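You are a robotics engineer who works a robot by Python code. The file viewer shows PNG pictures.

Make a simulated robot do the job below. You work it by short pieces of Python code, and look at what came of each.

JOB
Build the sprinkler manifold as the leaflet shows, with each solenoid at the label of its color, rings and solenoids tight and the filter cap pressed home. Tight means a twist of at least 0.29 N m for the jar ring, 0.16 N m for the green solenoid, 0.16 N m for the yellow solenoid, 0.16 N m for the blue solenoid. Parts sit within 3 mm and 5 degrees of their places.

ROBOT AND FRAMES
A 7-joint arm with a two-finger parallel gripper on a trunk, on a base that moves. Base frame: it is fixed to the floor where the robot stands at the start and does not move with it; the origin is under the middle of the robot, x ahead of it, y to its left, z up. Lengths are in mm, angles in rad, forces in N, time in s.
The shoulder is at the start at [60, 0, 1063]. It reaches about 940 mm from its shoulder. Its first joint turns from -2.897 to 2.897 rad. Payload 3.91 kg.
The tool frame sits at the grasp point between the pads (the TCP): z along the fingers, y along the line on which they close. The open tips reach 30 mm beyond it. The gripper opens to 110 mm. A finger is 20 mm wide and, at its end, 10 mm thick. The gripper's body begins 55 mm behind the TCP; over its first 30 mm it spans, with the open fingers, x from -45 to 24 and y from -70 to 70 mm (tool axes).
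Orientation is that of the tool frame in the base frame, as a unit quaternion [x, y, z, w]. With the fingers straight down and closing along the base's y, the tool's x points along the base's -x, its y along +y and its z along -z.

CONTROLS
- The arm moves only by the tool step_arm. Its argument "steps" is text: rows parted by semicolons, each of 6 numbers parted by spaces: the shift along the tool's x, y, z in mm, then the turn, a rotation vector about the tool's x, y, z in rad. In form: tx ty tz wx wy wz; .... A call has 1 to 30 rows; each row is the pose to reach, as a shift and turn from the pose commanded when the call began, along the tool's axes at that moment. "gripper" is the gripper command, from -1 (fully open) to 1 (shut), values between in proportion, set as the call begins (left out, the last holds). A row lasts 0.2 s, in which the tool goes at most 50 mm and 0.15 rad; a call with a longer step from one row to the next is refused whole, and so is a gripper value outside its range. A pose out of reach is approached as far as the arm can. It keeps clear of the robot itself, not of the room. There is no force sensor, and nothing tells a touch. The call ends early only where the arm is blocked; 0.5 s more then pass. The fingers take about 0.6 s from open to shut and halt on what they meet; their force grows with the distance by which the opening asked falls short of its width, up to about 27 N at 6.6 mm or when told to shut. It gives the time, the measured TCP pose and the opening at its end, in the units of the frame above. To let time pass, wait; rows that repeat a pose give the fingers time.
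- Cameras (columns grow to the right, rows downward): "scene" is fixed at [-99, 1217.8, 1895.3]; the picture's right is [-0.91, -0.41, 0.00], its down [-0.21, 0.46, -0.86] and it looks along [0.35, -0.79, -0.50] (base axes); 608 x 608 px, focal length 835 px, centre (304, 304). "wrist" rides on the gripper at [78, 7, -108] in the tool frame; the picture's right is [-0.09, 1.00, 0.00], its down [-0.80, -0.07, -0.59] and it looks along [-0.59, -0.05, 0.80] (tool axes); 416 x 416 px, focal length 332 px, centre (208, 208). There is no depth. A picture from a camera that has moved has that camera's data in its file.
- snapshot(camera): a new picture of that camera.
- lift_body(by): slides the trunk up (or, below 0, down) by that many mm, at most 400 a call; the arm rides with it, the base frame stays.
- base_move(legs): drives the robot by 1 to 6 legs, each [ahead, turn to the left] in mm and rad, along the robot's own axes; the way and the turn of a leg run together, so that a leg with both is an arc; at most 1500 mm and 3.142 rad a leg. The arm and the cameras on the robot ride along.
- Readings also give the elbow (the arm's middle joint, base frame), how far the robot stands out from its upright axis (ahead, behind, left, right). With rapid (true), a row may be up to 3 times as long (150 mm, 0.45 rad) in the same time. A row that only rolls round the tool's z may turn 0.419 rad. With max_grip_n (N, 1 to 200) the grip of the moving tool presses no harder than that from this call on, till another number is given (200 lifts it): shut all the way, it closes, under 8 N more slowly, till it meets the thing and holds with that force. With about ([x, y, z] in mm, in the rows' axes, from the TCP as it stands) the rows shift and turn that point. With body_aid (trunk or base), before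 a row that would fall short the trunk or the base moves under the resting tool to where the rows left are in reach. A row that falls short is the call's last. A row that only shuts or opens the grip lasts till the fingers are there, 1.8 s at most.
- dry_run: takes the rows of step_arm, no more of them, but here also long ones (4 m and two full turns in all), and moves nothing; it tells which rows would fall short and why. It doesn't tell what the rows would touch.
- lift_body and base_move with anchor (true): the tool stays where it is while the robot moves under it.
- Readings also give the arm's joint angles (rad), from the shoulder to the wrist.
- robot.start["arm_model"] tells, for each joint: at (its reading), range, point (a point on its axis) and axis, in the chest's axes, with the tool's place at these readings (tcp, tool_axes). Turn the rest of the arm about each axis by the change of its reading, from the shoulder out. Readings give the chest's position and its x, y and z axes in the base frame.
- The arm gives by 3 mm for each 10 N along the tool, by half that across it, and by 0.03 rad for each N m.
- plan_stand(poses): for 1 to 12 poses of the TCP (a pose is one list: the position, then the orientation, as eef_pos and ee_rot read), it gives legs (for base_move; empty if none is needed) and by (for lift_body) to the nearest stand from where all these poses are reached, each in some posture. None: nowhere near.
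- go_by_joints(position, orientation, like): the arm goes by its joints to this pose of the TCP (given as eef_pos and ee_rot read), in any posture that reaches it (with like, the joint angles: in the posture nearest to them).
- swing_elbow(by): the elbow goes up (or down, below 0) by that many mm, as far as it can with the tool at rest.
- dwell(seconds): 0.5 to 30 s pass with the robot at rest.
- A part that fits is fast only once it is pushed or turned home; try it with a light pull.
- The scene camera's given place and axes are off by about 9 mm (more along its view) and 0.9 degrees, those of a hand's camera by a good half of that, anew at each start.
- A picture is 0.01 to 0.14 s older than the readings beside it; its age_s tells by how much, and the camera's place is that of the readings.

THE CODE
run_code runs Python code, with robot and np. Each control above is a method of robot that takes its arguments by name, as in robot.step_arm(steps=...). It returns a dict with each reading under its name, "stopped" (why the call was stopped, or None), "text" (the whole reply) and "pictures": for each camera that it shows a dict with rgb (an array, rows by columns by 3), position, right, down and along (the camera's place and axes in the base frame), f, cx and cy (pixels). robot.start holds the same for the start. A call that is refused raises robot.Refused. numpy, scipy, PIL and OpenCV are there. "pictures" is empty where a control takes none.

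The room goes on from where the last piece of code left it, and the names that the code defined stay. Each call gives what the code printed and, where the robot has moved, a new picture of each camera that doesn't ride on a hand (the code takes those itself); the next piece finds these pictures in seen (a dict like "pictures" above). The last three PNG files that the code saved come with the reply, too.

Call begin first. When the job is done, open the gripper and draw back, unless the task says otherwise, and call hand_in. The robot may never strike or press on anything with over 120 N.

Request:
begin()

```text
The code runs in /workdir/runs/start0.
time: 0.0
eef_pos: [209.6, -270.2, 1141.6]
ee_rot: [0.0, 1.0, 0.0, 0.0]
opening: 109.7
joint angles: [0.304, -0.232, -0.646, 2.133, -0.148, 1.199, -0.883]
elbow: [-2.1, -0.1, 1440.3]
trunk travel left (down, up): [-508.0, 102.0]
robot x, y, heading: [-1.4, -2.8, 0.005]
stands out: [264.0, 250.0, 258.0, 340.0]
chest position: [-1.2, 0.3, 1062.4]
chest axes: [[1.0, 0.0, 0.0], [0.0, 1.0, 0.0], [0.0, 0.0, 1.0]]
at 0 s; pictures: scene
```

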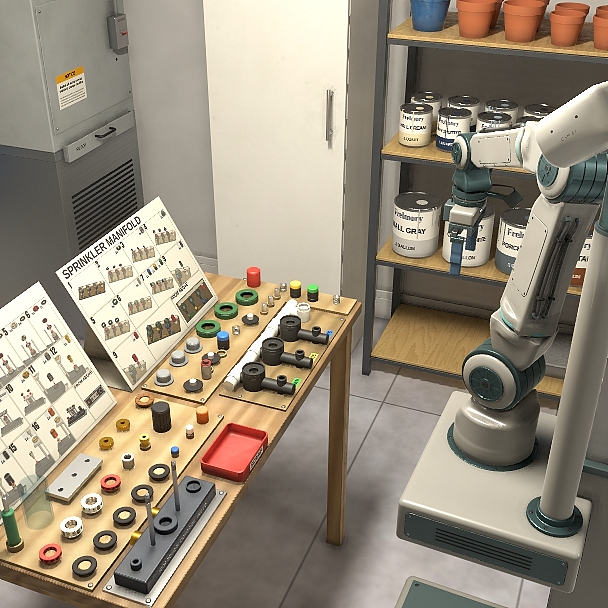

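```python
import numpy as np, time
from PIL import Image
for k,v in robot.start.items():
    if k!='pictures': print(k, v)
p=robot.start['pictures']
for c in p: print(c,{k:v for k,v in p[c].items() if k!='rgb'})
im=Image.fromarray(p['scene']['rgb'])
im.crop((40,180,360,430)).resize((1280,1000),Image.LANCZOS).save('a.png')
r=robot.snapshot(camera='wrist')
Image.fromarray(r['pictures']['wrist']['rgb']).save('b.png')
print(r['text'])
```

```text
stopped None
text time: 0.0
eef_pos: [209.6, -270.2, 1141.6]
ee_rot: [0.0, 1.0, 0.0, 0.0]
opening: 109.7
joint angles: [0.304, -0.232, -0.646, 2.133, -0.148, 1.199, -0.883]
elbow: [-2.1, -0.1, 1440.3]
trunk travel left (down, up): [-508.0, 102.0]
robot x, y, heading: [-1.4, -2.8, 0.005]
stands out: [264.0, 250.0, 258.0, 340.0]
chest position: [-1.2, 0.3, 1062.4]
chest axes: [[1.0, 0.0, 0.0], [0.0, 1.0, 0.0], [0.0, 0.0, 1.0]]
time 0.0
eef_pos [209.6, -270.2, 1141.6]
ee_rot [0.0, 1.0, 0.0, 0.0]
opening 109.7
joint angles [0.304, -0.232, -0.646, 2.133, -0.148, 1.199, -0.883]
elbow [-2.1, -0.1, 1440.3]
trunk travel left (down, up) [-508.0, 102.0]
robot x, y, heading [-1.4, -2.8, 0.005]
stands out [264.0, 250.0, 258.0, 340.0]
chest position [-1.2, 0.3, 1062.4]
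chest axes [[1.0, 0.0, 0.0], [0.0, 1.0, 0.0], [0.0, 0.0, 1.0]]
arm_model {'at': [0.30369, -0.23143, -0.64664, 2.13297, -0.14888, 1.19817, -0.88279], 'range': [[-2.86234, 2.86234], [-1.46608, 2.05949], [-2.56563, 2.56563], [0.03491, 2.56563], [-2.86234, 2.86234], [-2.00713, 2.00713], [-3.00197, 3.00197]], 'point': [[60.0, 0.0, -159.9], [60.0, 0.0, 0.1], [35.1, 7.8, 111.0], [-1.9, -4.5, 376.9], [68.6, -99.1, 370.9], [209.4, -270.4, 284.3], [209.4, -270.4, 214.3]], 'axis': [[0.0, 0.0, -1.0], [0.299, 0.9543, 0.0], [-0.2188, 0.0686, 0.9734], [0.7982, 0.5863, 0.1382], [0.5914, -0.7195, -0.364], [0.7725, 0.635, 0.0], [0.0, 0.0, -1.0]], 'slides': [False, False, False, False, False, False, False], 'tcp': [209.4, -270.4, 79.3], 'tool_axes': [[-1.0, 0.0, 0.0], [0.0, 1.0, 0.0], [0.0, 0.0, -1.0]]}
scene {'position': array([ -99. , 1217.8, 1895.3]), 'right': array([-0.9129, -0.4082,  0.    ]), 'down': array([-0.2061,  0.4608, -0.8632]), 'along': array([ 0.3524, -0.788 , -0.5048]), 'f': 835.2, 'cx': 304.0, 'cy': 304.0, 'age_s': 0.027}
wrist {'position': array([ 131.8, -265.2, 1248.3]), 'right': array([8.800e-02, 9.961e-01, 8.000e-04]), 'down': array([ 0.8009, -0.0711,  0.5945]), 'along': array([ 0.5923, -0.0517, -0.8041]), 'f': 332.5, 'cx': 208.0, 'cy': 208.0, 'age_s': 0.051}
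taken
at 0 s; pictures: a.png, b.png
```

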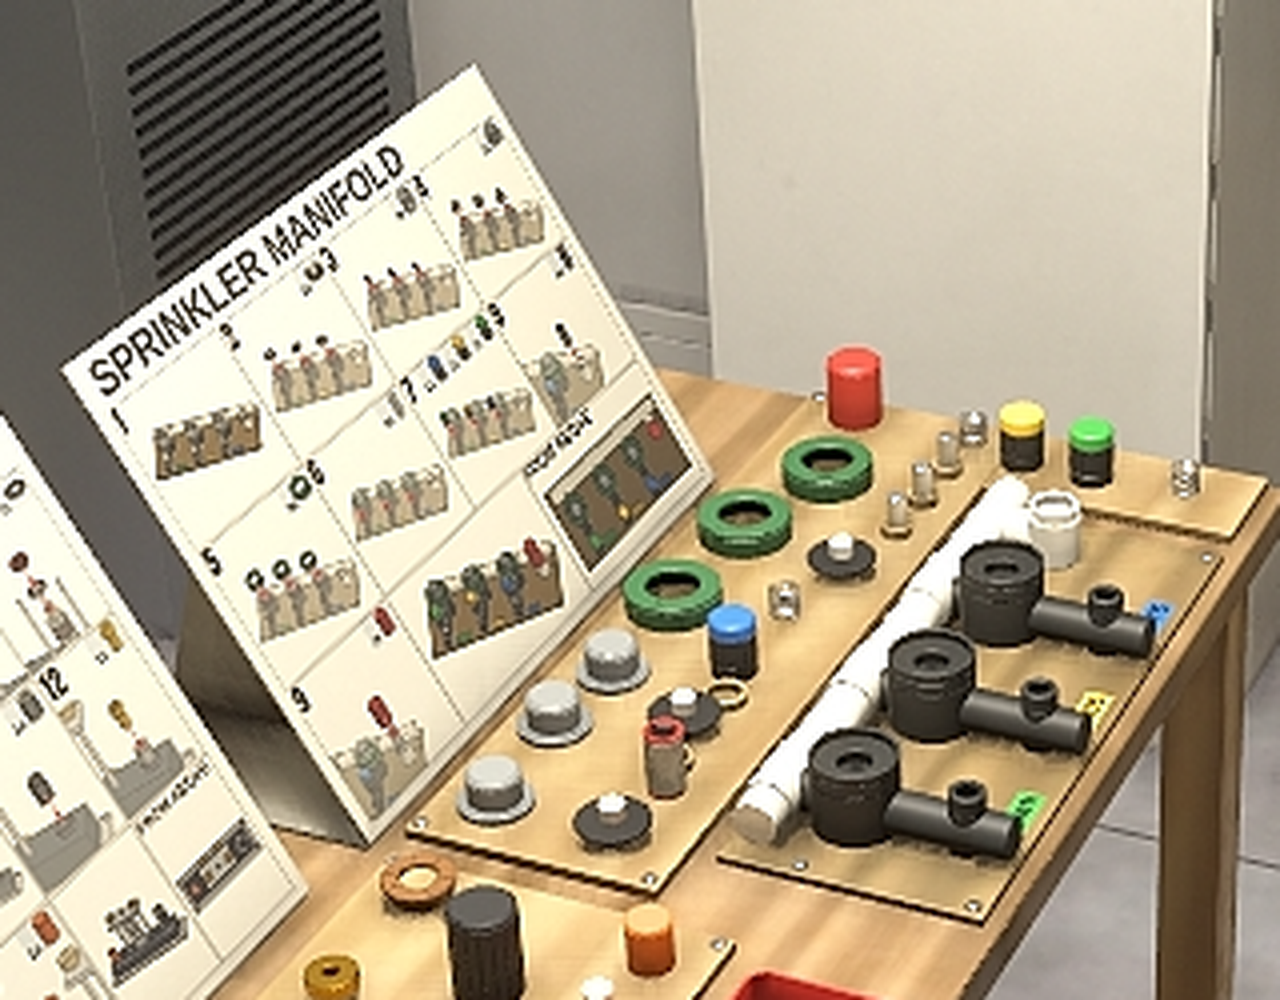

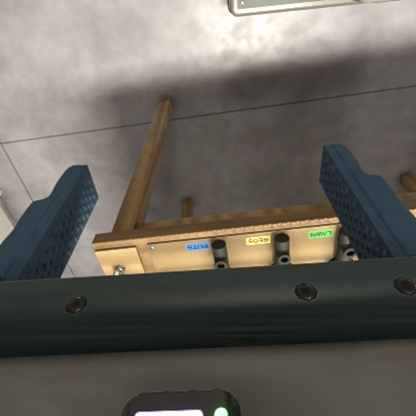

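```python
from scipy.spatial.transform import Rotation as Rot
import cv2
np.set_printoptions(precision=2,suppress=True,linewidth=160)
def ray(c,u,v):
    d=c['along']+c['right']*(u-c['cx'])/c['f']+c['down']*(v-c['cy'])/c['f']
    return np.array(c['position'],float), d/np.linalg.norm(d)
def tri(obs):
    A=np.zeros((3,3));b=np.zeros(3);rs=[]
    for c,u,v in obs:
        o,d=ray(c,u,v);M=np.eye(3)-np.outer(d,d);A+=M;b+=M@o;rs.append((o,M))
    p=np.linalg.solve(A,b)
    return p,[round(float(np.linalg.norm(M@(p-o))),2) for o,M in rs]
def onz(c,u,v,z):
    o,d=ray(c,u,v);return o+d*(z-o[2])/d[2]
def proj(c,p):
    q=np.array(p,float)-c['position'];z=q@c['along']
    return np.stack([c['cx']+c['f']*(q@c['right'])/z,c['cy']+c['f']*(q@c['down'])/z],-1)
S0=robot.start['pictures']['scene'];W0=r['pictures']['wrist']
for n,(a,b) in dict(lawn=((297,382),(320,235)),beds=((313.5,357),(259,240)),pots=((329.5,333),(197,247))).items():
    print(n,tri([(S0,*a),(W0,*b)]))
```

```text
lawn (array([ 509.86, -114.46,  839.8 ]), [4.97, 4.97])
beds (array([ 513.61, -214.26,  840.47]), [6.63, 6.63])
pots (array([ 518.2 , -318.33,  842.72]), [6.71, 6.71])
at 0 s; pictures: none, as the robot has not moved
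```

```python
def sc(u,v,z=840): return onz(S0,40+u/4,180+v/4,z)
for n,(u,v) in dict(leafBL=(368,845),leafBR=(712,475),pb1=(408,832),pb2=(655,890),mb1=(718,858),mb2=(982,918),mb3=(1222,555),b3=(1270,480),cap=(855,418),ring1=(673,605),ring3=(827,478),bon1=(497,800),v1=(852,825),v2=(930,722),v3=(1000,625),filt=(1052,555),sy=(1022,460),sg=(1091,475),spr=(1186,490)).items():
    print(n,sc(u,v))
print(Rot.from_quat(robot.start['ee_rot']).as_matrix())
print(robot.plan_stand(poses=[[550,-100,900,0,1,0,0],[800,-100,900,0,1,0,0],[800,-450,900,0,1,0,0],[520,-450,900,0,1,0,0]]))
```

```text
leafBL [821.32  54.62 840.  ]
leafBR [ 847.09 -364.73  840.  ]
pb1 [808.47  36.1  840.  ]
pb2 [662.41  26.71 840.  ]
mb1 [646.05 -11.11 840.  ]
mb2 [496.85 -21.31 840.  ]
mb3 [ 516.67 -405.89  840.  ]
b3 [ 522.61 -502.91  840.  ]
cap [ 798.41 -467.99  840.  ]
ring1 [ 792.69 -220.06  840.  ]
ring3 [ 778.93 -391.06  840.  ]
bon1 [780.91  -8.31 840.  ]
v1 [594.95 -66.32 840.  ]
v2 [ 599.71 -171.48  840.  ]
v3 [ 606.47 -279.19  840.  ]
filt [ 610.94 -363.74  840.  ]
sy [ 676.05 -462.19  840.  ]
sg [ 628.23 -462.6   840.  ]
spr [ 566.26 -469.66  840.  ]
[[-1.  0.  0.]
 [ 0.  1.  0.]
 [ 0.  0. -1.]]
{'stopped': None, 'text': 'legs: [[0.0, -0.785], [318.2, 0.0], [0.0, 0.785]]\nby: 0.0', 'legs': [[0.0, -0.785], [318.2, 0.0], [0.0, 0.785]], 'by': 0.0, 'pictures': {}}
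at 0 s; pictures: scene
```

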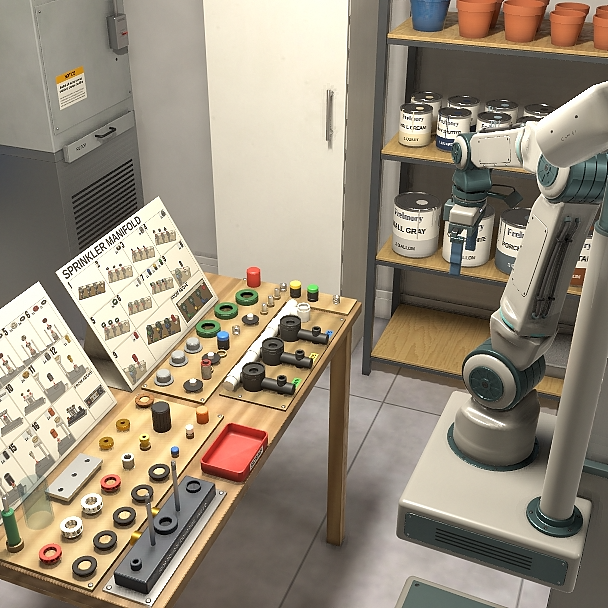

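```python
for n,(u,v) in dict(shelfpost=(367,374),shelf2=(560,420),leg=(336,545),cab=(345,345)).items(): print(n,onz(S0,u,v,0))
print('table corner',onz(S0,362,303,830), onz(S0,200,570,830))
Image.fromarray(S0['rgb']).crop((300,250,608,608)).resize((924,1074),Image.LANCZOS).save('a.png')
```

```text
shelfpost [  775.39 -1344.21     0.  ]
shelf2 [   34.37 -1358.42     0.  ]
leg [ 549.51 -468.32   -0.  ]
cab [  931.37 -1502.73    -0.  ]
table corner [ 512.67 -509.67  830.  ] [448.1  411.14 830.  ]
at 0 s; pictures: a.png
```

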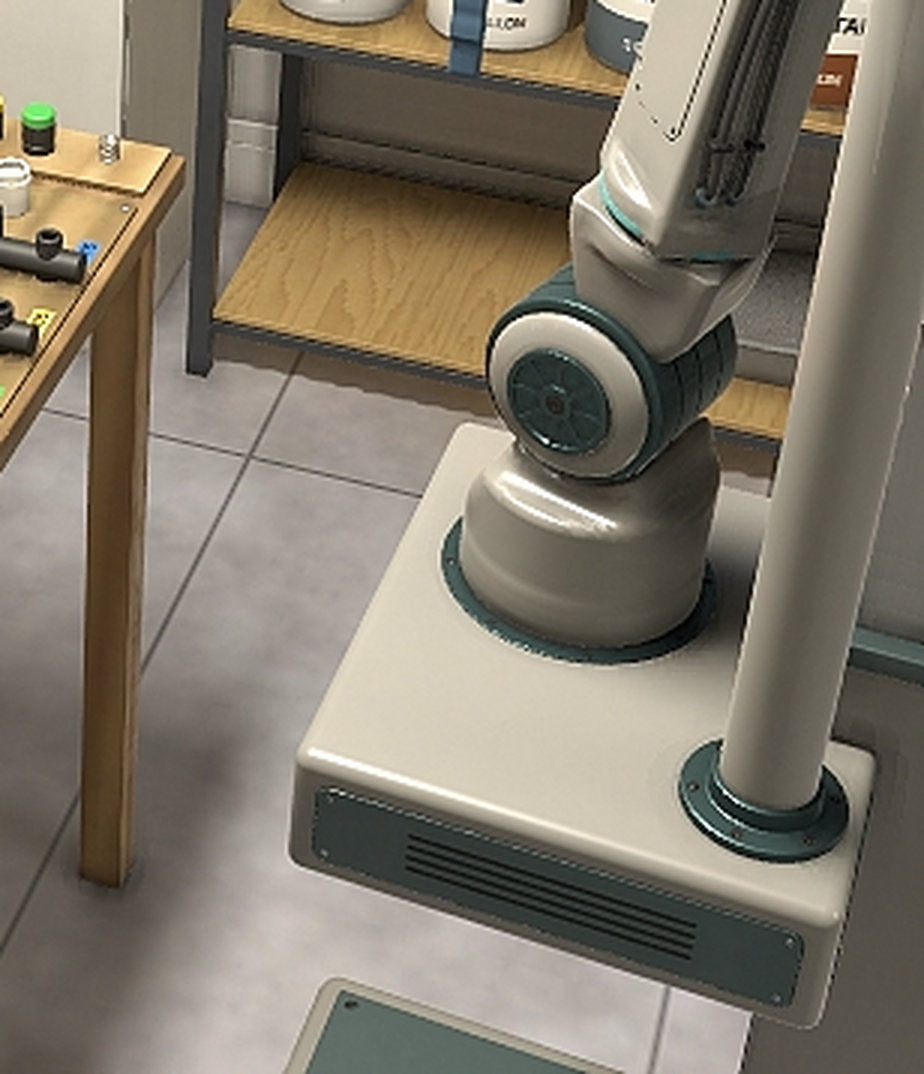

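```python
print(onz(S0,399,502,830),onz(S0,455,392,830))
r=robot.base_move(legs=[[0,-1.5708],[220,0],[0,1.5658],[170,0]])
print(r['text'])
```

```text
[200.87 128.85 830.  ] [ 197.19 -236.42  830.  ]
time: 10.7
eef_pos: [373.3, -495.5, 1140.5]
ee_rot: [0.01, 1.0, 0.001, 0.0]
opening: 109.7
joint angles: [0.304, -0.232, -0.646, 2.135, -0.15, 1.197, -0.881]
elbow: [162.9, -228.7, 1437.8]
trunk travel left (down, up): [-508.0, 102.0]
robot x, y, heading: [167.2, -221.9, -0.017]
stands out: [264.0, 253.0, 258.0, 340.0]
chest position: [166.8, -221.8, 1062.2]
chest axes: [[0.9999, -0.0172, -0.0003], [0.0172, 0.9999, 0.0], [0.0003, 0.0, 1.0]]
at 11 s; pictures: scene
```

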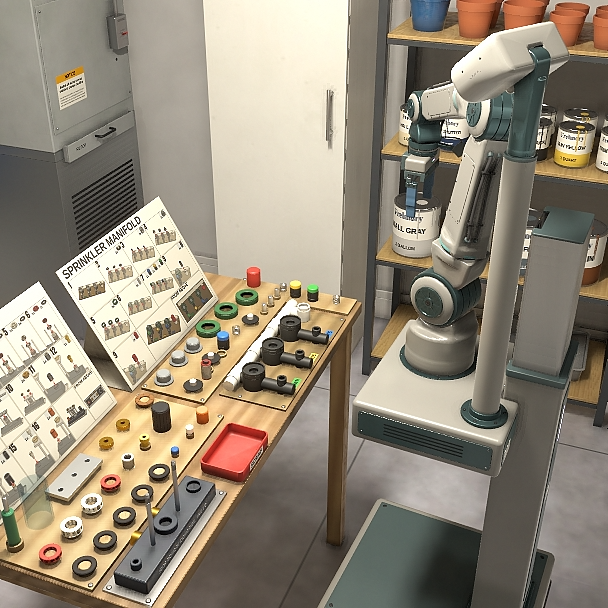

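```python
ST={}
def upd(r):
    ST['p']=np.array(r['eef_pos'],float);ST['R']=Rot.from_quat(r['ee_rot']);ST['open']=r['opening'];ST['q']=np.array(r['joint angles']);ST['t']=r['time'];ST['r']=r
    return r
upd(r)
CMD={'p':ST['p'].copy(),'R':ST['R']}
RD=Rot.from_quat([0,1,0,0])
def Rz(deg): return Rot.from_euler('z',deg,degrees=True)
def Rt(yaw=0,pitch=0,roll=0):
    # yaw about base z (deg); pitch>0 swings the fingers forward (away from camera side)
    return Rz(yaw)*Rot.from_euler('y',-pitch,degrees=True)*Rot.from_euler('x',roll,degrees=True)*RD
def rows_to(way,v=40,w=0.13):
    p0,R0=CMD['p'],CMD['R'];rows=[];pa,Ra=p0,R0
    for item in way:
        p,R=item[0],item[1];vv=item[2] if len(item)>2 else v
        p=np.array(p,float);R=Ra if R is None else R
        rv=(Ra.inv()*R).as_rotvec();a=np.linalg.norm(rv)
        ww=w
        if a>1e-6 and np.linalg.norm(p-pa)<1e-6 and abs(rv[2])/a>0.99999: ww=max(w,0.3) if w>=0.13 else w
        n=max(1,int(np.ceil(np.linalg.norm(p-pa)/vv-1e-9)),int(np.ceil(a/ww-1e-9)))
        for i in range(1,n+1):
            rows.append((pa+(p-pa)*i/n,Ra*Rot.from_rotvec(rv*i/n)))
        pa,Ra=p,R
    return rows
def fmt(rows):
    p0,R0=CMD['p'],CMD['R']
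    return '; '.join(' '.join('%.5f'%x for x in np.r_[R0.inv().apply(p-p0),(R0.inv()*R).as_rotvec()]) for p,R in rows)
def send(rows,**kw):
    r=None
    while rows:
        # keep relative turn below ~2.8 rad in a call
        n=0
        while n<len(rows) and n<30 and (CMD['R'].inv()*rows[n][1]).magnitude()<2.8: n+=1
        ch,rows=rows[:n],rows[n:]
        r=upd(robot.step_arm(steps=fmt(ch),**kw))
        CMD['p'],CMD['R']=ch[-1][0].copy(),ch[-1][1]
        if r['stopped']:
            print('STOPPED',r['stopped']);print(r['text'])
            CMD['p'],CMD['R']=ST['p'].copy(),ST['R']
            raise RuntimeError('stopped')
    return r
def err():
    return ST['p']-CMD['p'],np.degrees((ST['R']*CMD['R'].inv()).as_rotvec())
def show(tag=''):
    e,a=err();print(tag,'t=%.1f'%ST['t'],'p',ST['p'],'e',e,'rot',a,'open',ST['open'],'q',ST['q'])
def go(p=None,R=None,v=40,w=0.13,quiet=False,**kw):
    p=CMD['p'] if p is None else p
    r=send(rows_to([(p,R)],v,w),**kw)
    if not quiet: show()
    return r
def path(way,v=40,w=0.13,quiet=False,**kw):
    r=send(rows_to(way,v,w),**kw)
    if not quiet: show()
    return r
def dry(way,v=40,w=0.13):
    return robot.dry_run(steps=fmt([(np.array(x[0],float),x[1]) for x in way]))['text']
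PICS={}
def snap(name=None,cam='wrist'):
    r=robot.snapshot(camera=cam);c=r['pictures'][cam]
    c=dict(c);c['tp']=ST['p'].copy();c['tR']=ST['R'];c['open']=ST['open']
    if name: PICS[name]=c
    return c
def save(c,fn='a.png',s=2.5,box=None,flip=False):
    im=Image.fromarray(c['rgb'])
    if box: im=im.crop(box)
    im=im.resize((int(im.width*s),int(im.height*s)),Image.BICUBIC)
    if flip: im=im.rotate(180)
    im.save(fn)
print(dry([([560,-230,1120],Rt(0,0))]))
go([560,-230,1120],Rt(0,0))
c=snap('ov1');save(c,'a.png',flip=True)
print(ST['r']['text'])
```

```text
every row is in reach
 t=13.0 p [ 556.3 -229.1 1119.2] e [-3.7  0.9 -0.8] rot [0.   0.23 0.23] open 109.7 q [ 0.01 -0.1   0.01  2.13 -0.    1.12 -0.02]
time: 13.0
eef_pos: [556.3, -229.1, 1119.2]
ee_rot: [-0.002, 1.0, 0.0, -0.002]
opening: 109.7
joint angles: [0.007, -0.099, 0.007, 2.126, -0.002, 1.119, -0.021]
elbow: [225.7, -224.2, 1443.4]
joints allow a turn about the tool's z of: [2.967, -2.967]
trunk travel left (down, up): [-508.0, 102.0]
robot x, y, heading: [167.2, -221.9, -0.017]
stands out: [436.0, 253.0, 258.0, 258.0]
chest position: [166.6, -221.8, 1062.2]
chest axes: [[0.9999, -0.0173, 0.0], [0.0173, 0.9999, 0.0], [0.0, 0.0, 1.0]]
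at 13 s; pictures: scene, a.png
```

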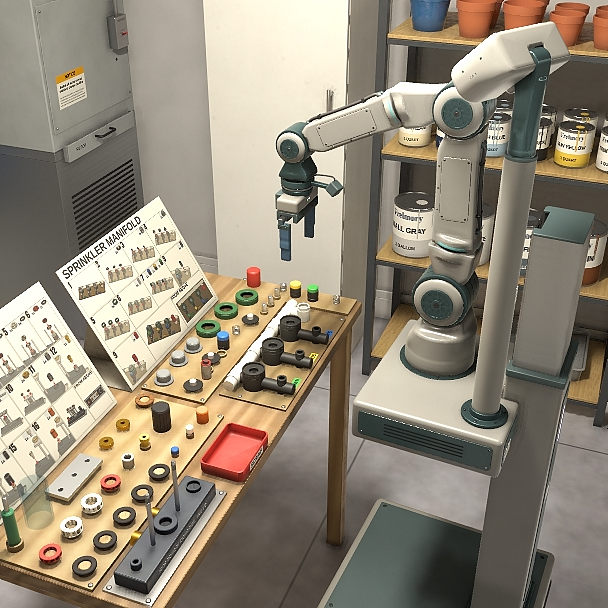

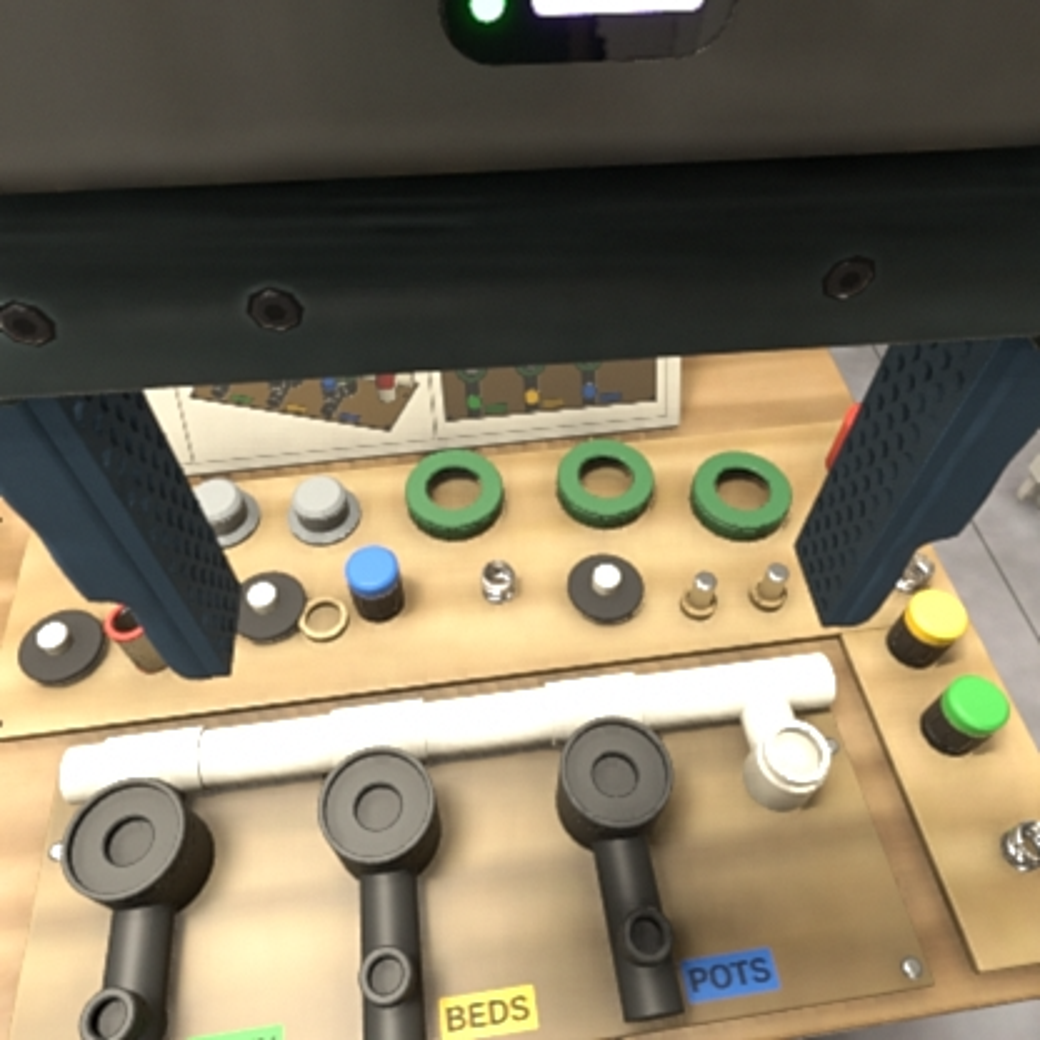

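```python
def resync(): CMD['p'],CMD['R']=ST['p'].copy(),ST['R']
resync()
print(dry([([650,-170,1130],Rt(0,35))]))
go([650,-170,1130],Rt(0,35))
c=snap('lf0');save(c,'a.png',flip=True)
print(ST['r']['text'])
```

```text
every row is in reach
 t=14.8 p [ 650.6 -169.5 1132.8] e [0.6 0.5 2.8] rot [-0.11 -0.38 -0.03] open 109.7 q [-0.01 -0.13  0.16  2.23 -0.18  0.43  0.31]
time: 14.8
eef_pos: [650.6, -169.5, 1132.8]
ee_rot: [0.0, 0.953, -0.001, 0.304]
opening: 109.7
joint angles: [-0.014, -0.131, 0.162, 2.232, -0.185, 0.433, 0.311]
elbow: [215.3, -218.9, 1441.9]
joints allow a turn about the tool's z of: [3.84, -3.491]
trunk travel left (down, up): [-508.0, 102.0]
robot x, y, heading: [167.3, -221.9, -0.017]
stands out: [509.0, 253.0, 258.0, 258.0]
chest position: [166.5, -221.7, 1062.2]
chest axes: [[0.9999, -0.0173, 0.0001], [0.0173, 0.9999, -0.0001], [-0.0001, 0.0001, 1.0]]
at 15 s; pictures: scene, a.png
```

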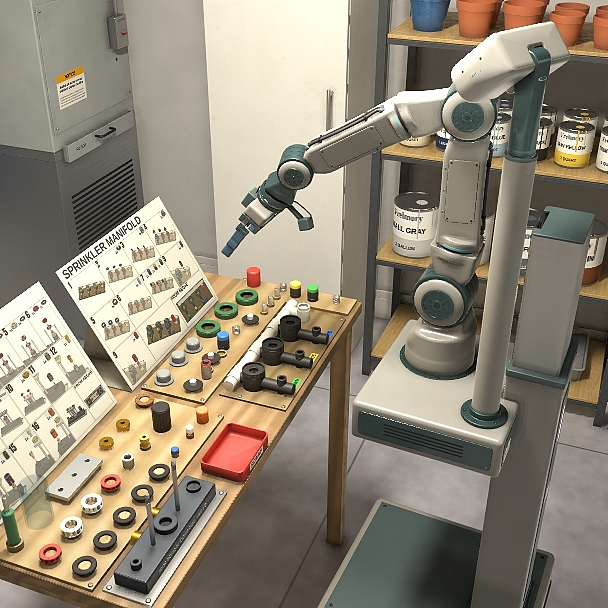

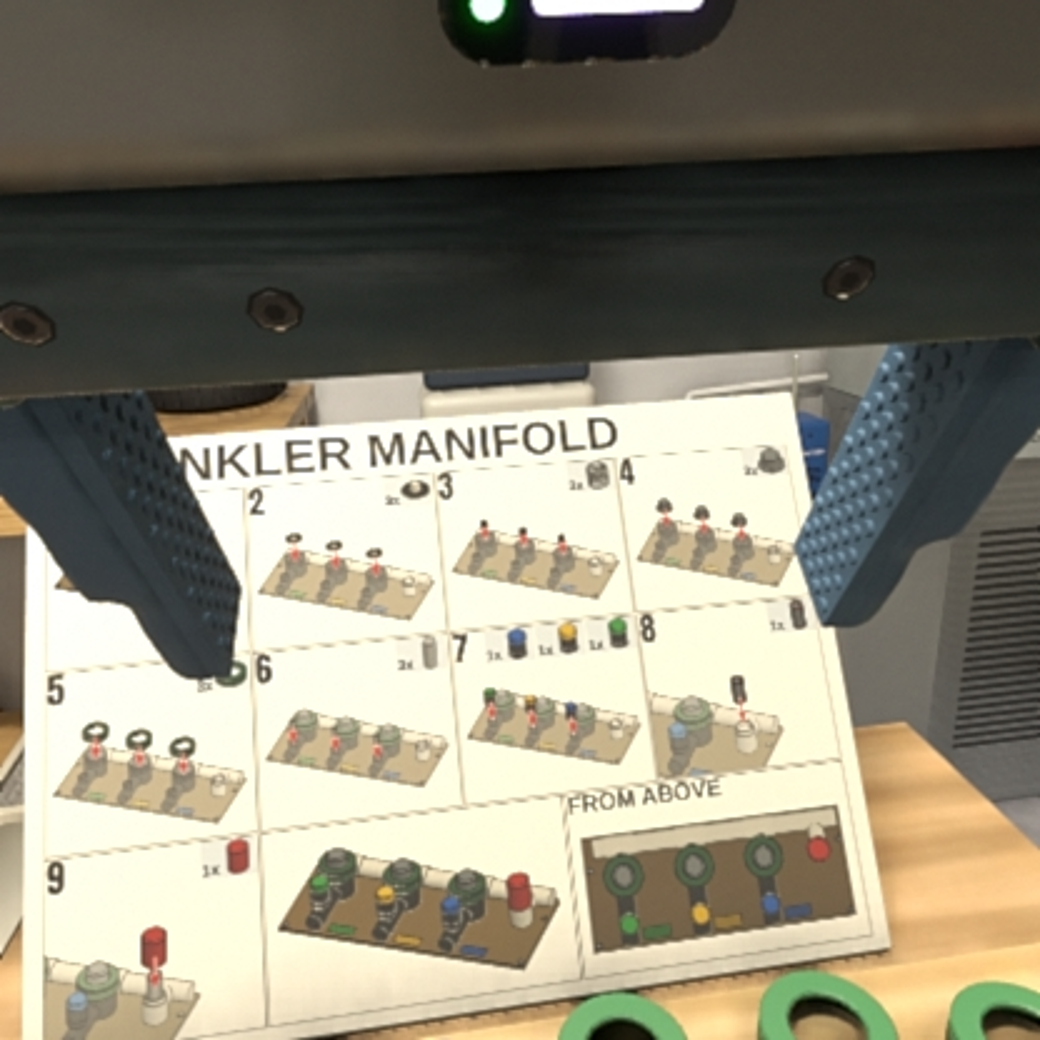

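```python
def uf(x,y,s=2.5): return (416-x/s,416-y/s)
TR=tri([(PICS['lf0'],*uf(790,393)),(S0,159,196)]);BR=tri([(PICS['lf0'],*uf(888,948)),(S0,218,299)])
print(TR,BR)
BL=onz(S0,132,391,BR[0][2]);print(BL)
```

```text
(array([ 990.27, -353.23, 1093.36]), [5.96, 5.96]) (array([ 834.87, -350.12,  845.58]), [4.92, 4.92])
[816.95  60.03 845.58]
at 15 s; pictures: none, as the robot has not moved
```

```python
CAM_T=np.array([78,7,-108.])
nrm=np.array([-0.85,0,0.53])
def leafpose(y,s,d=215):
    pt=np.array([830,y,842])+s*np.array([0.53,0,0.85])
    R=Rt(0,33);cam=pt+nrm*d
    return cam-R.apply(CAM_T),R
for i,(y,s) in enumerate([(-60,215),(-250,215),(-250,110)]):
    p,R=leafpose(y,s);go(p,R)
    c=snap('lf%d'%(i+1));save(c,'abc'[i]+'.png',s=3.2,box=(0,0,416,280),flip=True)
```

```text
t=16.7 p [ 886.4  -67.  1093.1] e [0.96 0.   2.49] rot [-0.22 -0.46 -0.07] open 109.7 q [-0.17  0.56  0.2   1.42 -0.45  0.65  0.58]
 t=18.2 p [ 887.5 -259.7 1092.3] e [ 2.06 -2.7   1.69] rot [-0.11 -0.61 -0.03] open 109.7 q [ 0.27  0.52  0.33  1.51 -0.26  0.56  0.12]
 t=19.3 p [ 832.9 -260.2 1004.2] e [ 3.11 -3.2   2.84] rot [-0.19 -0.61 -0.18] open 109.7 q [ 0.24  0.49  0.24  1.83 -0.3   0.26  0.19]
at 19 s; pictures: scene, a.png, b.png, c.png
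```

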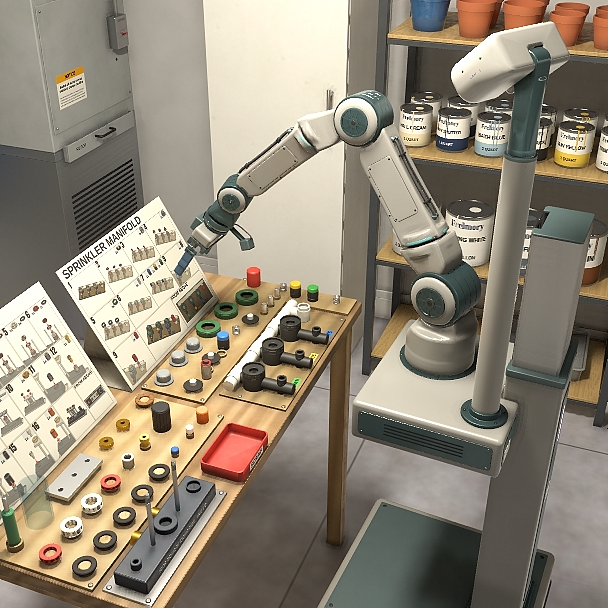

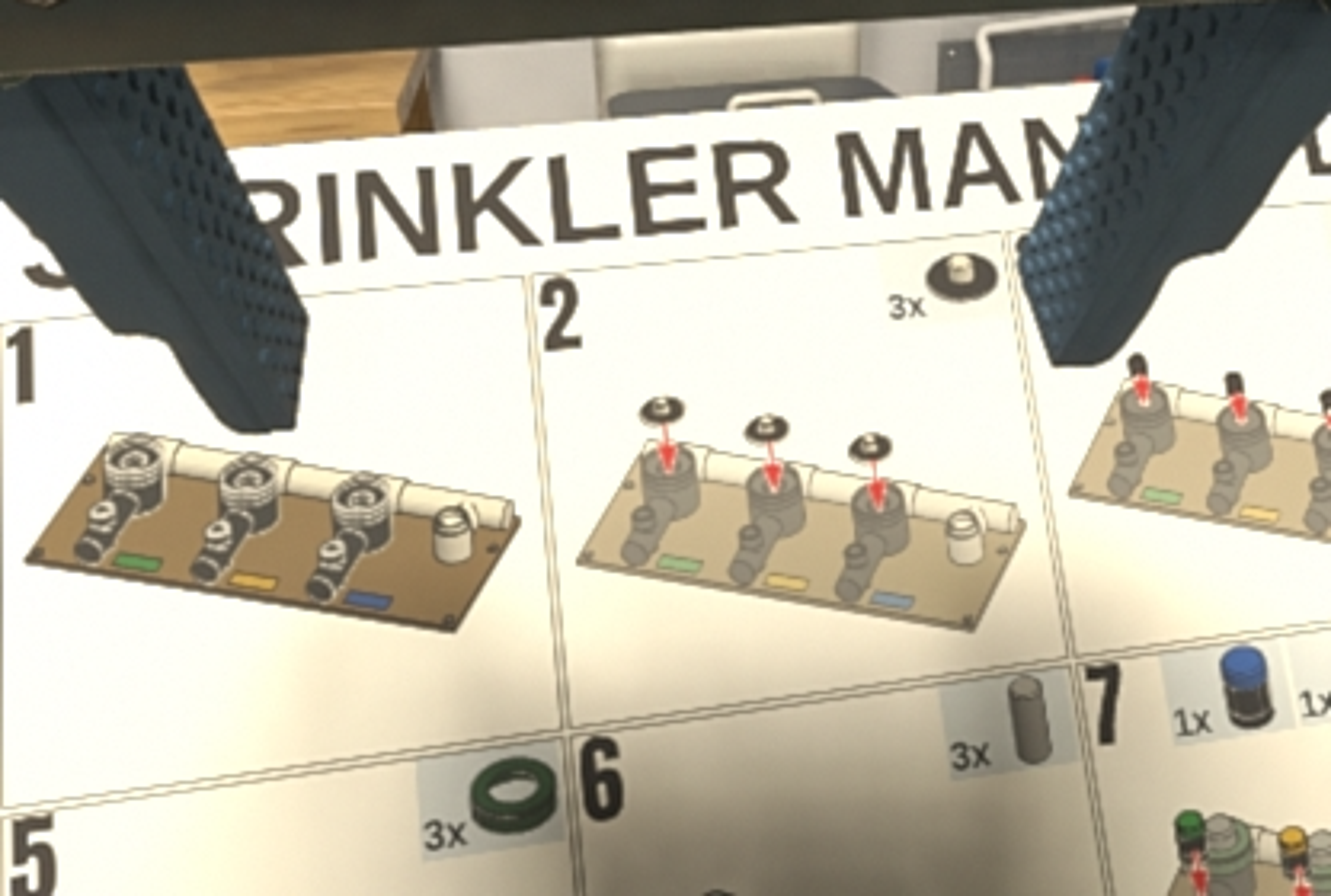

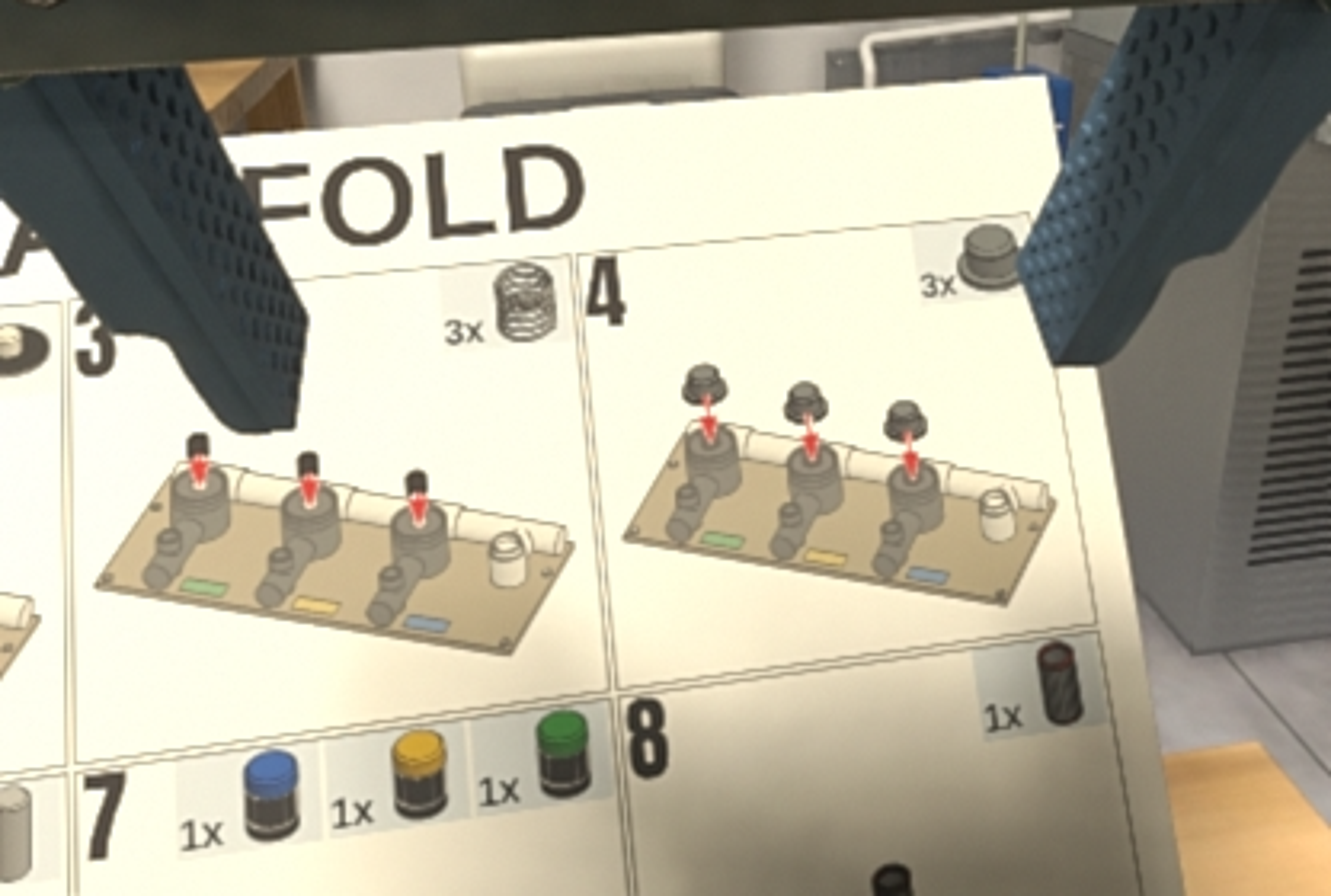

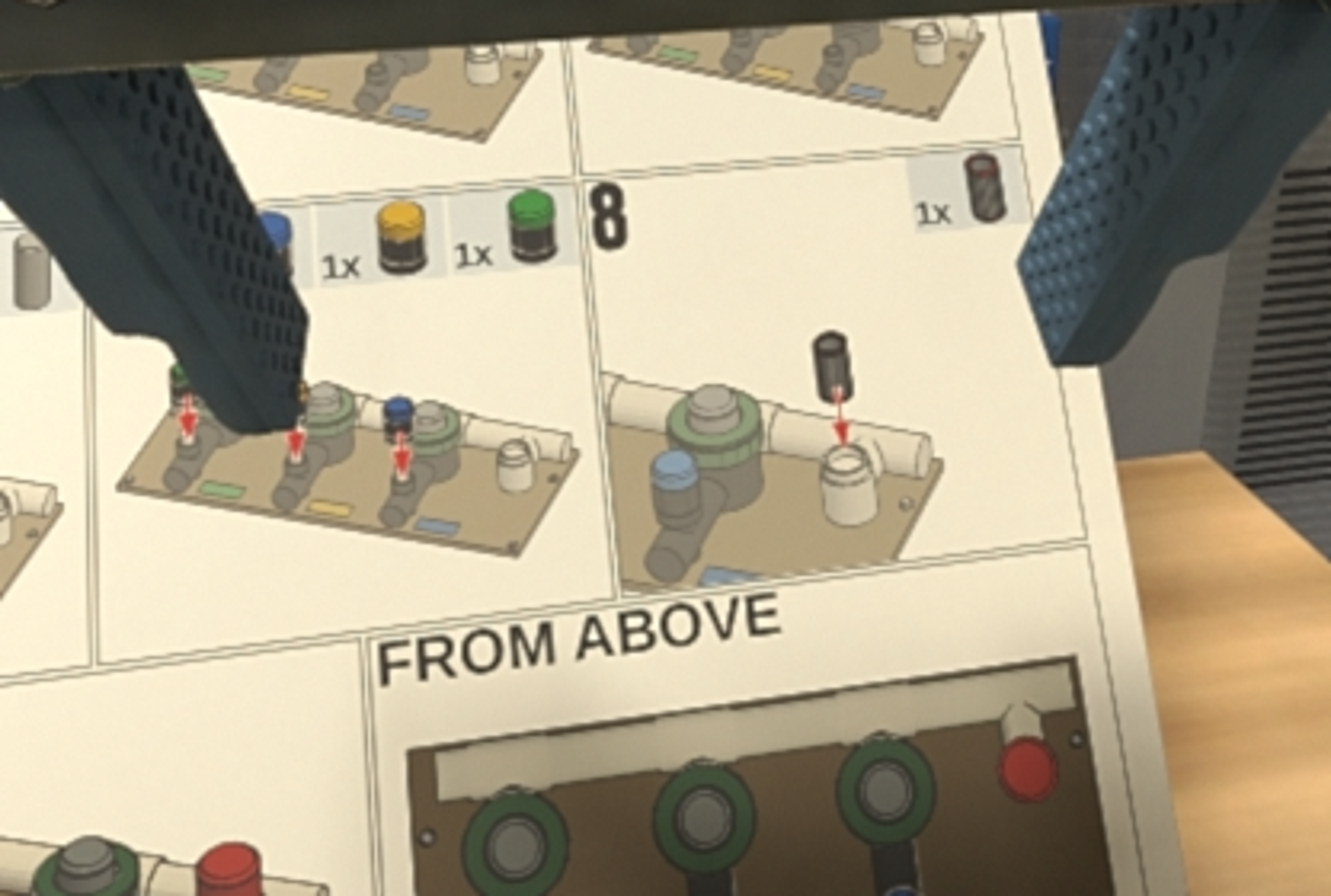

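```python
for i,(y,s,d) in enumerate([(-60,130,215),(-50,50,235),(-220,50,235)]):
    p,R=leafpose(y,s,d);print(p);go(p,R)
    c=snap('lf%d'%(i+4));save(c,'abc'[i]+'.png',s=3.2,box=(0,0,416,280),flip=True)
```

```text
[ 840.39  -67.   1018.36]
 t=20.8 p [ 843.5  -68.7 1022.5] e [ 3.11 -1.7   4.14] rot [-0.26 -0.46 -0.32] open 109.7 q [-0.32  0.53  0.    1.69 -0.45  0.41  0.67]
[780.99 -57.   960.96]
 t=21.9 p [783.5 -57.2 964.1] e [ 2.51 -0.2   3.14] rot [-0.19 -0.61 -0.18] open 109.7 q [-0.56  0.52 -0.23  1.93 -0.55  0.18  0.9 ]
[ 780.99 -227.    960.96]
 t=23.4 p [ 784.6 -225.6  964.3] e [3.61 1.4  3.34] rot [-0.15 -0.46 -0.28] open 109.7 q [ 0.08  0.45  0.11  2.04 -0.56  0.09  0.54]
at 23 s; pictures: scene, a.png, b.png, c.png
```

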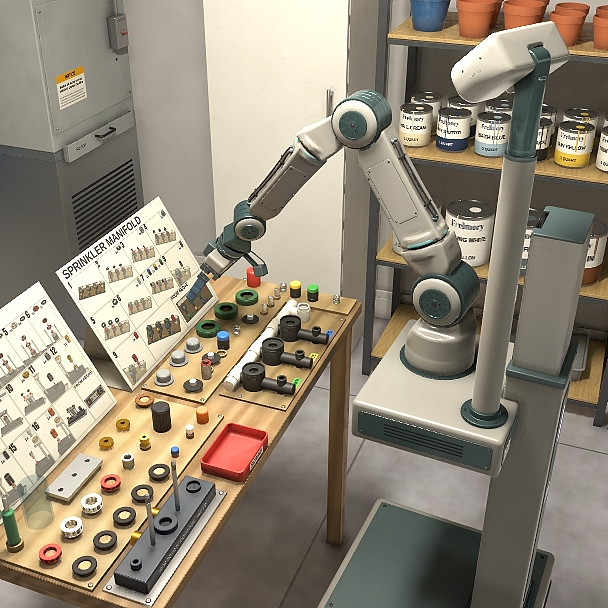

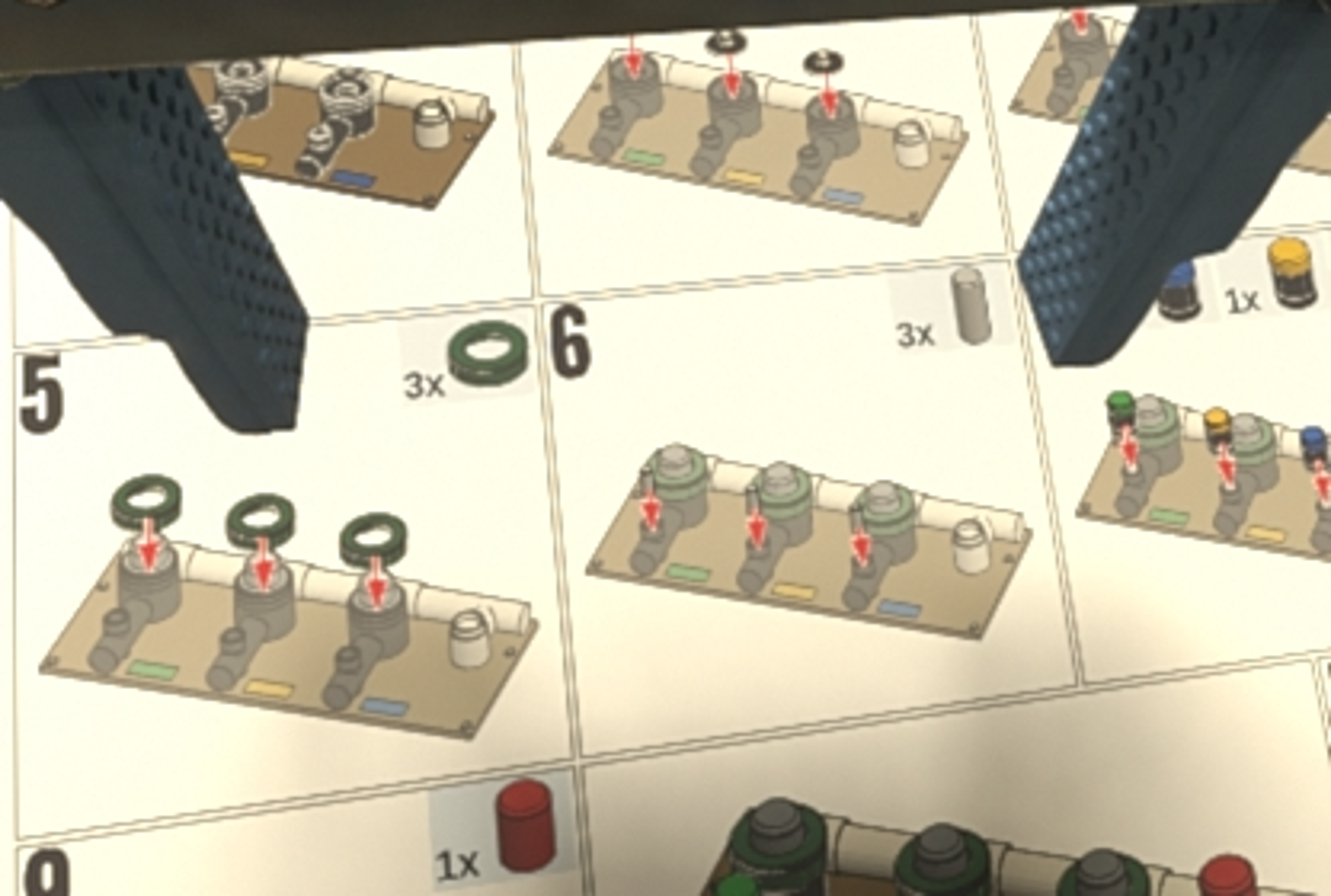

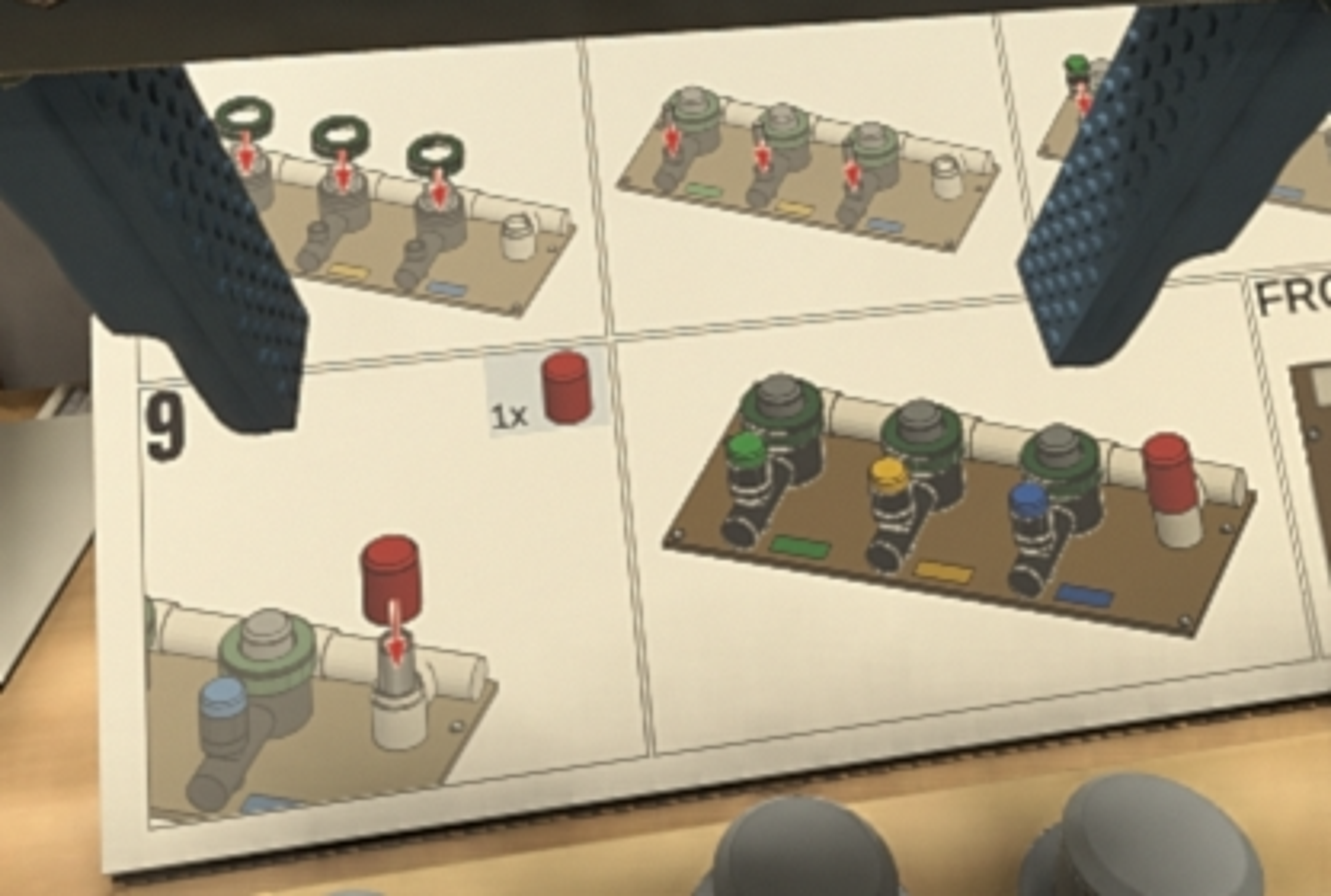

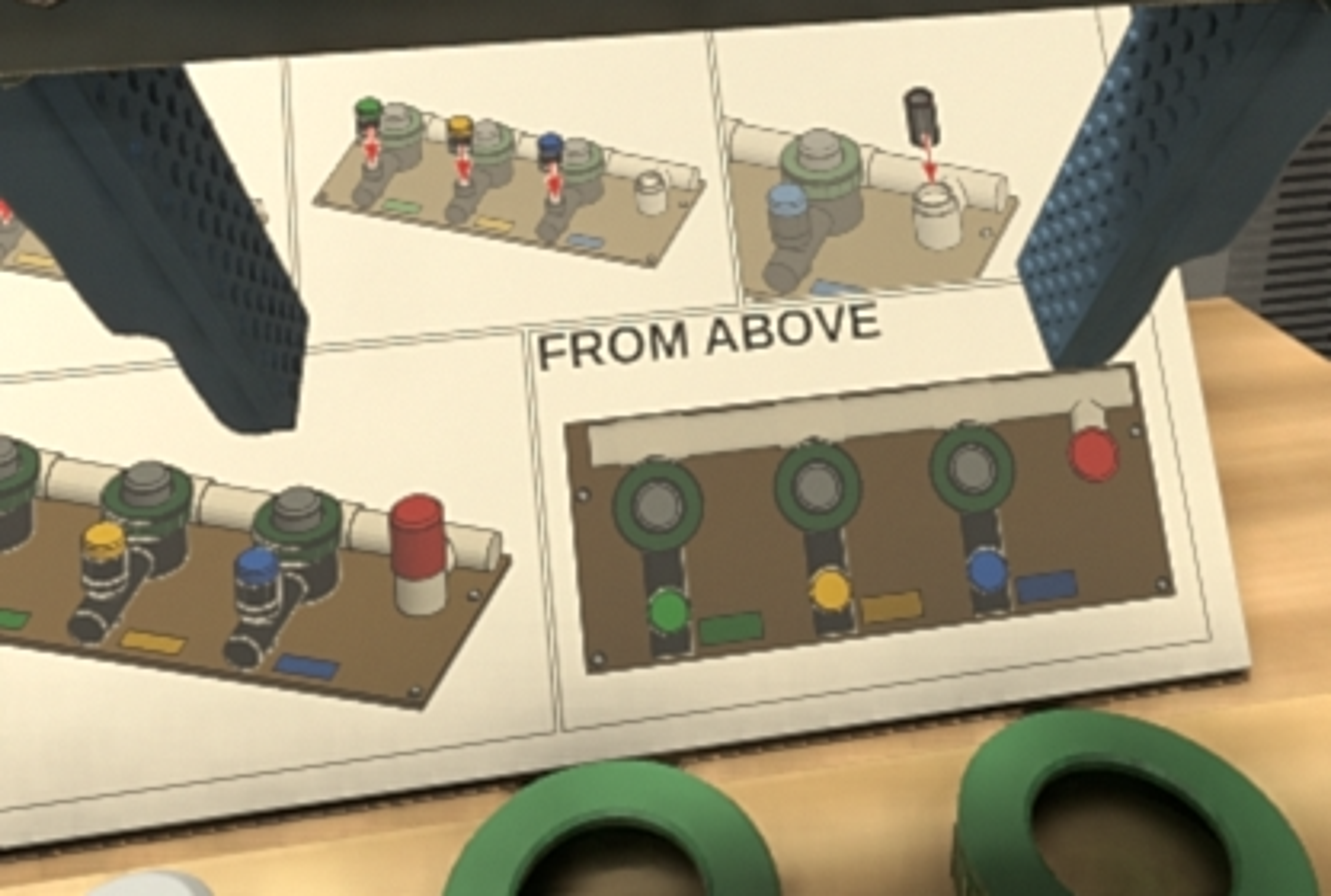

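```python
LOG=[]
_send=send
def send(rows,**kw):
    r=_send(rows,**kw)
    LOG.append((CMD['p'].copy(),CMD['R'],ST['p'].copy(),ST['R'],ST['q'].copy()))
    return r
go([700,-220,1020],Rt(0,0))
names=[]
for i,(x,y,yaw) in enumerate([(660,-60,0),(660,-170,0),(660,-280,0),(660,-400,0),(560,-420,0),(540,-300,0),(540,-180,0),(540,-70,0),(740,-30,0),(740,-150,0),(740,-280,0),(740,-420,0)]):
    go([x,y,985],Rt(yaw,0));snap('s%d'%i)
def sheet(ns,fn,cols=3,s=1.25,flip=True):
    ims=[Image.fromarray(PICS[n]['rgb'][:280]) for n in ns]
    ims=[im.resize((int(416*s),int(280*s)),Image.BICUBIC) for im in ims]
    if flip: ims=[im.rotate(180) for im in ims]
    w,h=ims[0].size;rows=(len(ims)+cols-1)//cols
    S=Image.new('RGB',(w*cols,h*rows))
    for i,im in enumerate(ims): S.paste(im,((i%cols)*w,(i//cols)*h))
    S.save(fn)
sheet(['s%d'%i for i in range(4)],'a.png',2,1.7)
sheet(['s%d'%i for i in range(4,8)],'b.png',2,1.7)
sheet(['s%d'%i for i in range(8,12)],'c.png',2,1.7)
```

```text
t=24.8 p [ 701.  -218.8 1022.8] e [1.  1.2 2.8] rot [-0.23 -0.46 -0.11] open 109.7 q [ 0.4   0.4   0.53  1.85 -0.25  0.95  0.23]
 t=26.3 p [662.1 -61.5 985.1] e [ 2.1 -1.5  0.1] rot [-0.11 -0.34 -0.11] open 109.7 q [ 0.08  0.45  0.56  1.92 -0.31  0.85  0.64]
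 t=27.2 p [ 660.  -169.2  984.3] e [ 0.   0.8 -0.7] rot [ 0.11 -0.23  0.  ] open 109.7 q [ 0.31  0.38  0.53  2.02 -0.26  0.81  0.36]
 t=28.3 p [ 661.3 -281.2  985.5] e [ 1.3 -1.2  0.5] rot [ 0.11 -0.23  0.  ] open 109.7 q [ 0.55  0.38  0.51  2.01 -0.25  0.81  0.09]
 t=29.4 p [ 661.1 -399.   984.4] e [ 1.1  1.  -0.6] rot [ 0.11 -0.23 -0.11] open 109.7 q [ 0.73  0.43  0.45  1.91 -0.24  0.85 -0.18]
 t=30.4 p [ 561.3 -419.1  984.9] e [ 1.3  0.9 -0.1] rot [ 0.   -0.46 -0.11] open 109.7 q [ 0.94  0.25  0.48  2.18 -0.17  0.74 -0.37]
 t=31.7 p [ 541.1 -297.6  985.4] e [1.1 2.4 0.4] rot [-0.11 -0.34  0.11] open 109.7 q [ 0.76  0.11  0.57  2.37 -0.09  0.68 -0.14]
 t=32.8 p [ 541.9 -178.1  985.5] e [1.9 1.9 0.5] rot [-0.11 -0.23  0.  ] open 109.7 q [ 0.5   0.1   0.69  2.38 -0.11  0.68  0.25]
 t=33.9 p [542.2 -71.3 988.3] e [ 2.2 -1.3  3.3] rot [-0.11 -0.23  0.  ] open 109.7 q [ 0.27  0.2   0.81  2.29 -0.23  0.73  0.68]
 t=35.5 p [743.7 -30.3 986.6] e [ 3.7 -0.3  1.6] rot [-0.11 -0.11 -0.11] open 109.7 q [ 0.06  0.67  0.64  1.58 -0.45  1.03  0.69]
 t=36.5 p [ 745.4 -152.6  989.5] e [ 5.4 -2.6  4.5] rot [ 0.11 -0.23 -0.11] open 109.7 q [ 0.32  0.6   0.65  1.7  -0.42  0.98  0.47]
 t=37.8 p [ 744.  -281.5  988. ] e [ 4.  -1.5  3. ] rot [ 0.11 -0.23  0.  ] open 109.7 q [ 0.56  0.59  0.64  1.72 -0.41  0.97  0.22]
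 t=39.1 p [ 739.3 -420.5  989.1] e [-0.7 -0.5  4.1] rot [ 0.   -0.23  0.  ] open 109.7 q [ 0.77  0.65  0.61  1.6  -0.42  1.02 -0.05]
at 39 s; pictures: scene, a.png, b.png, c.png
```

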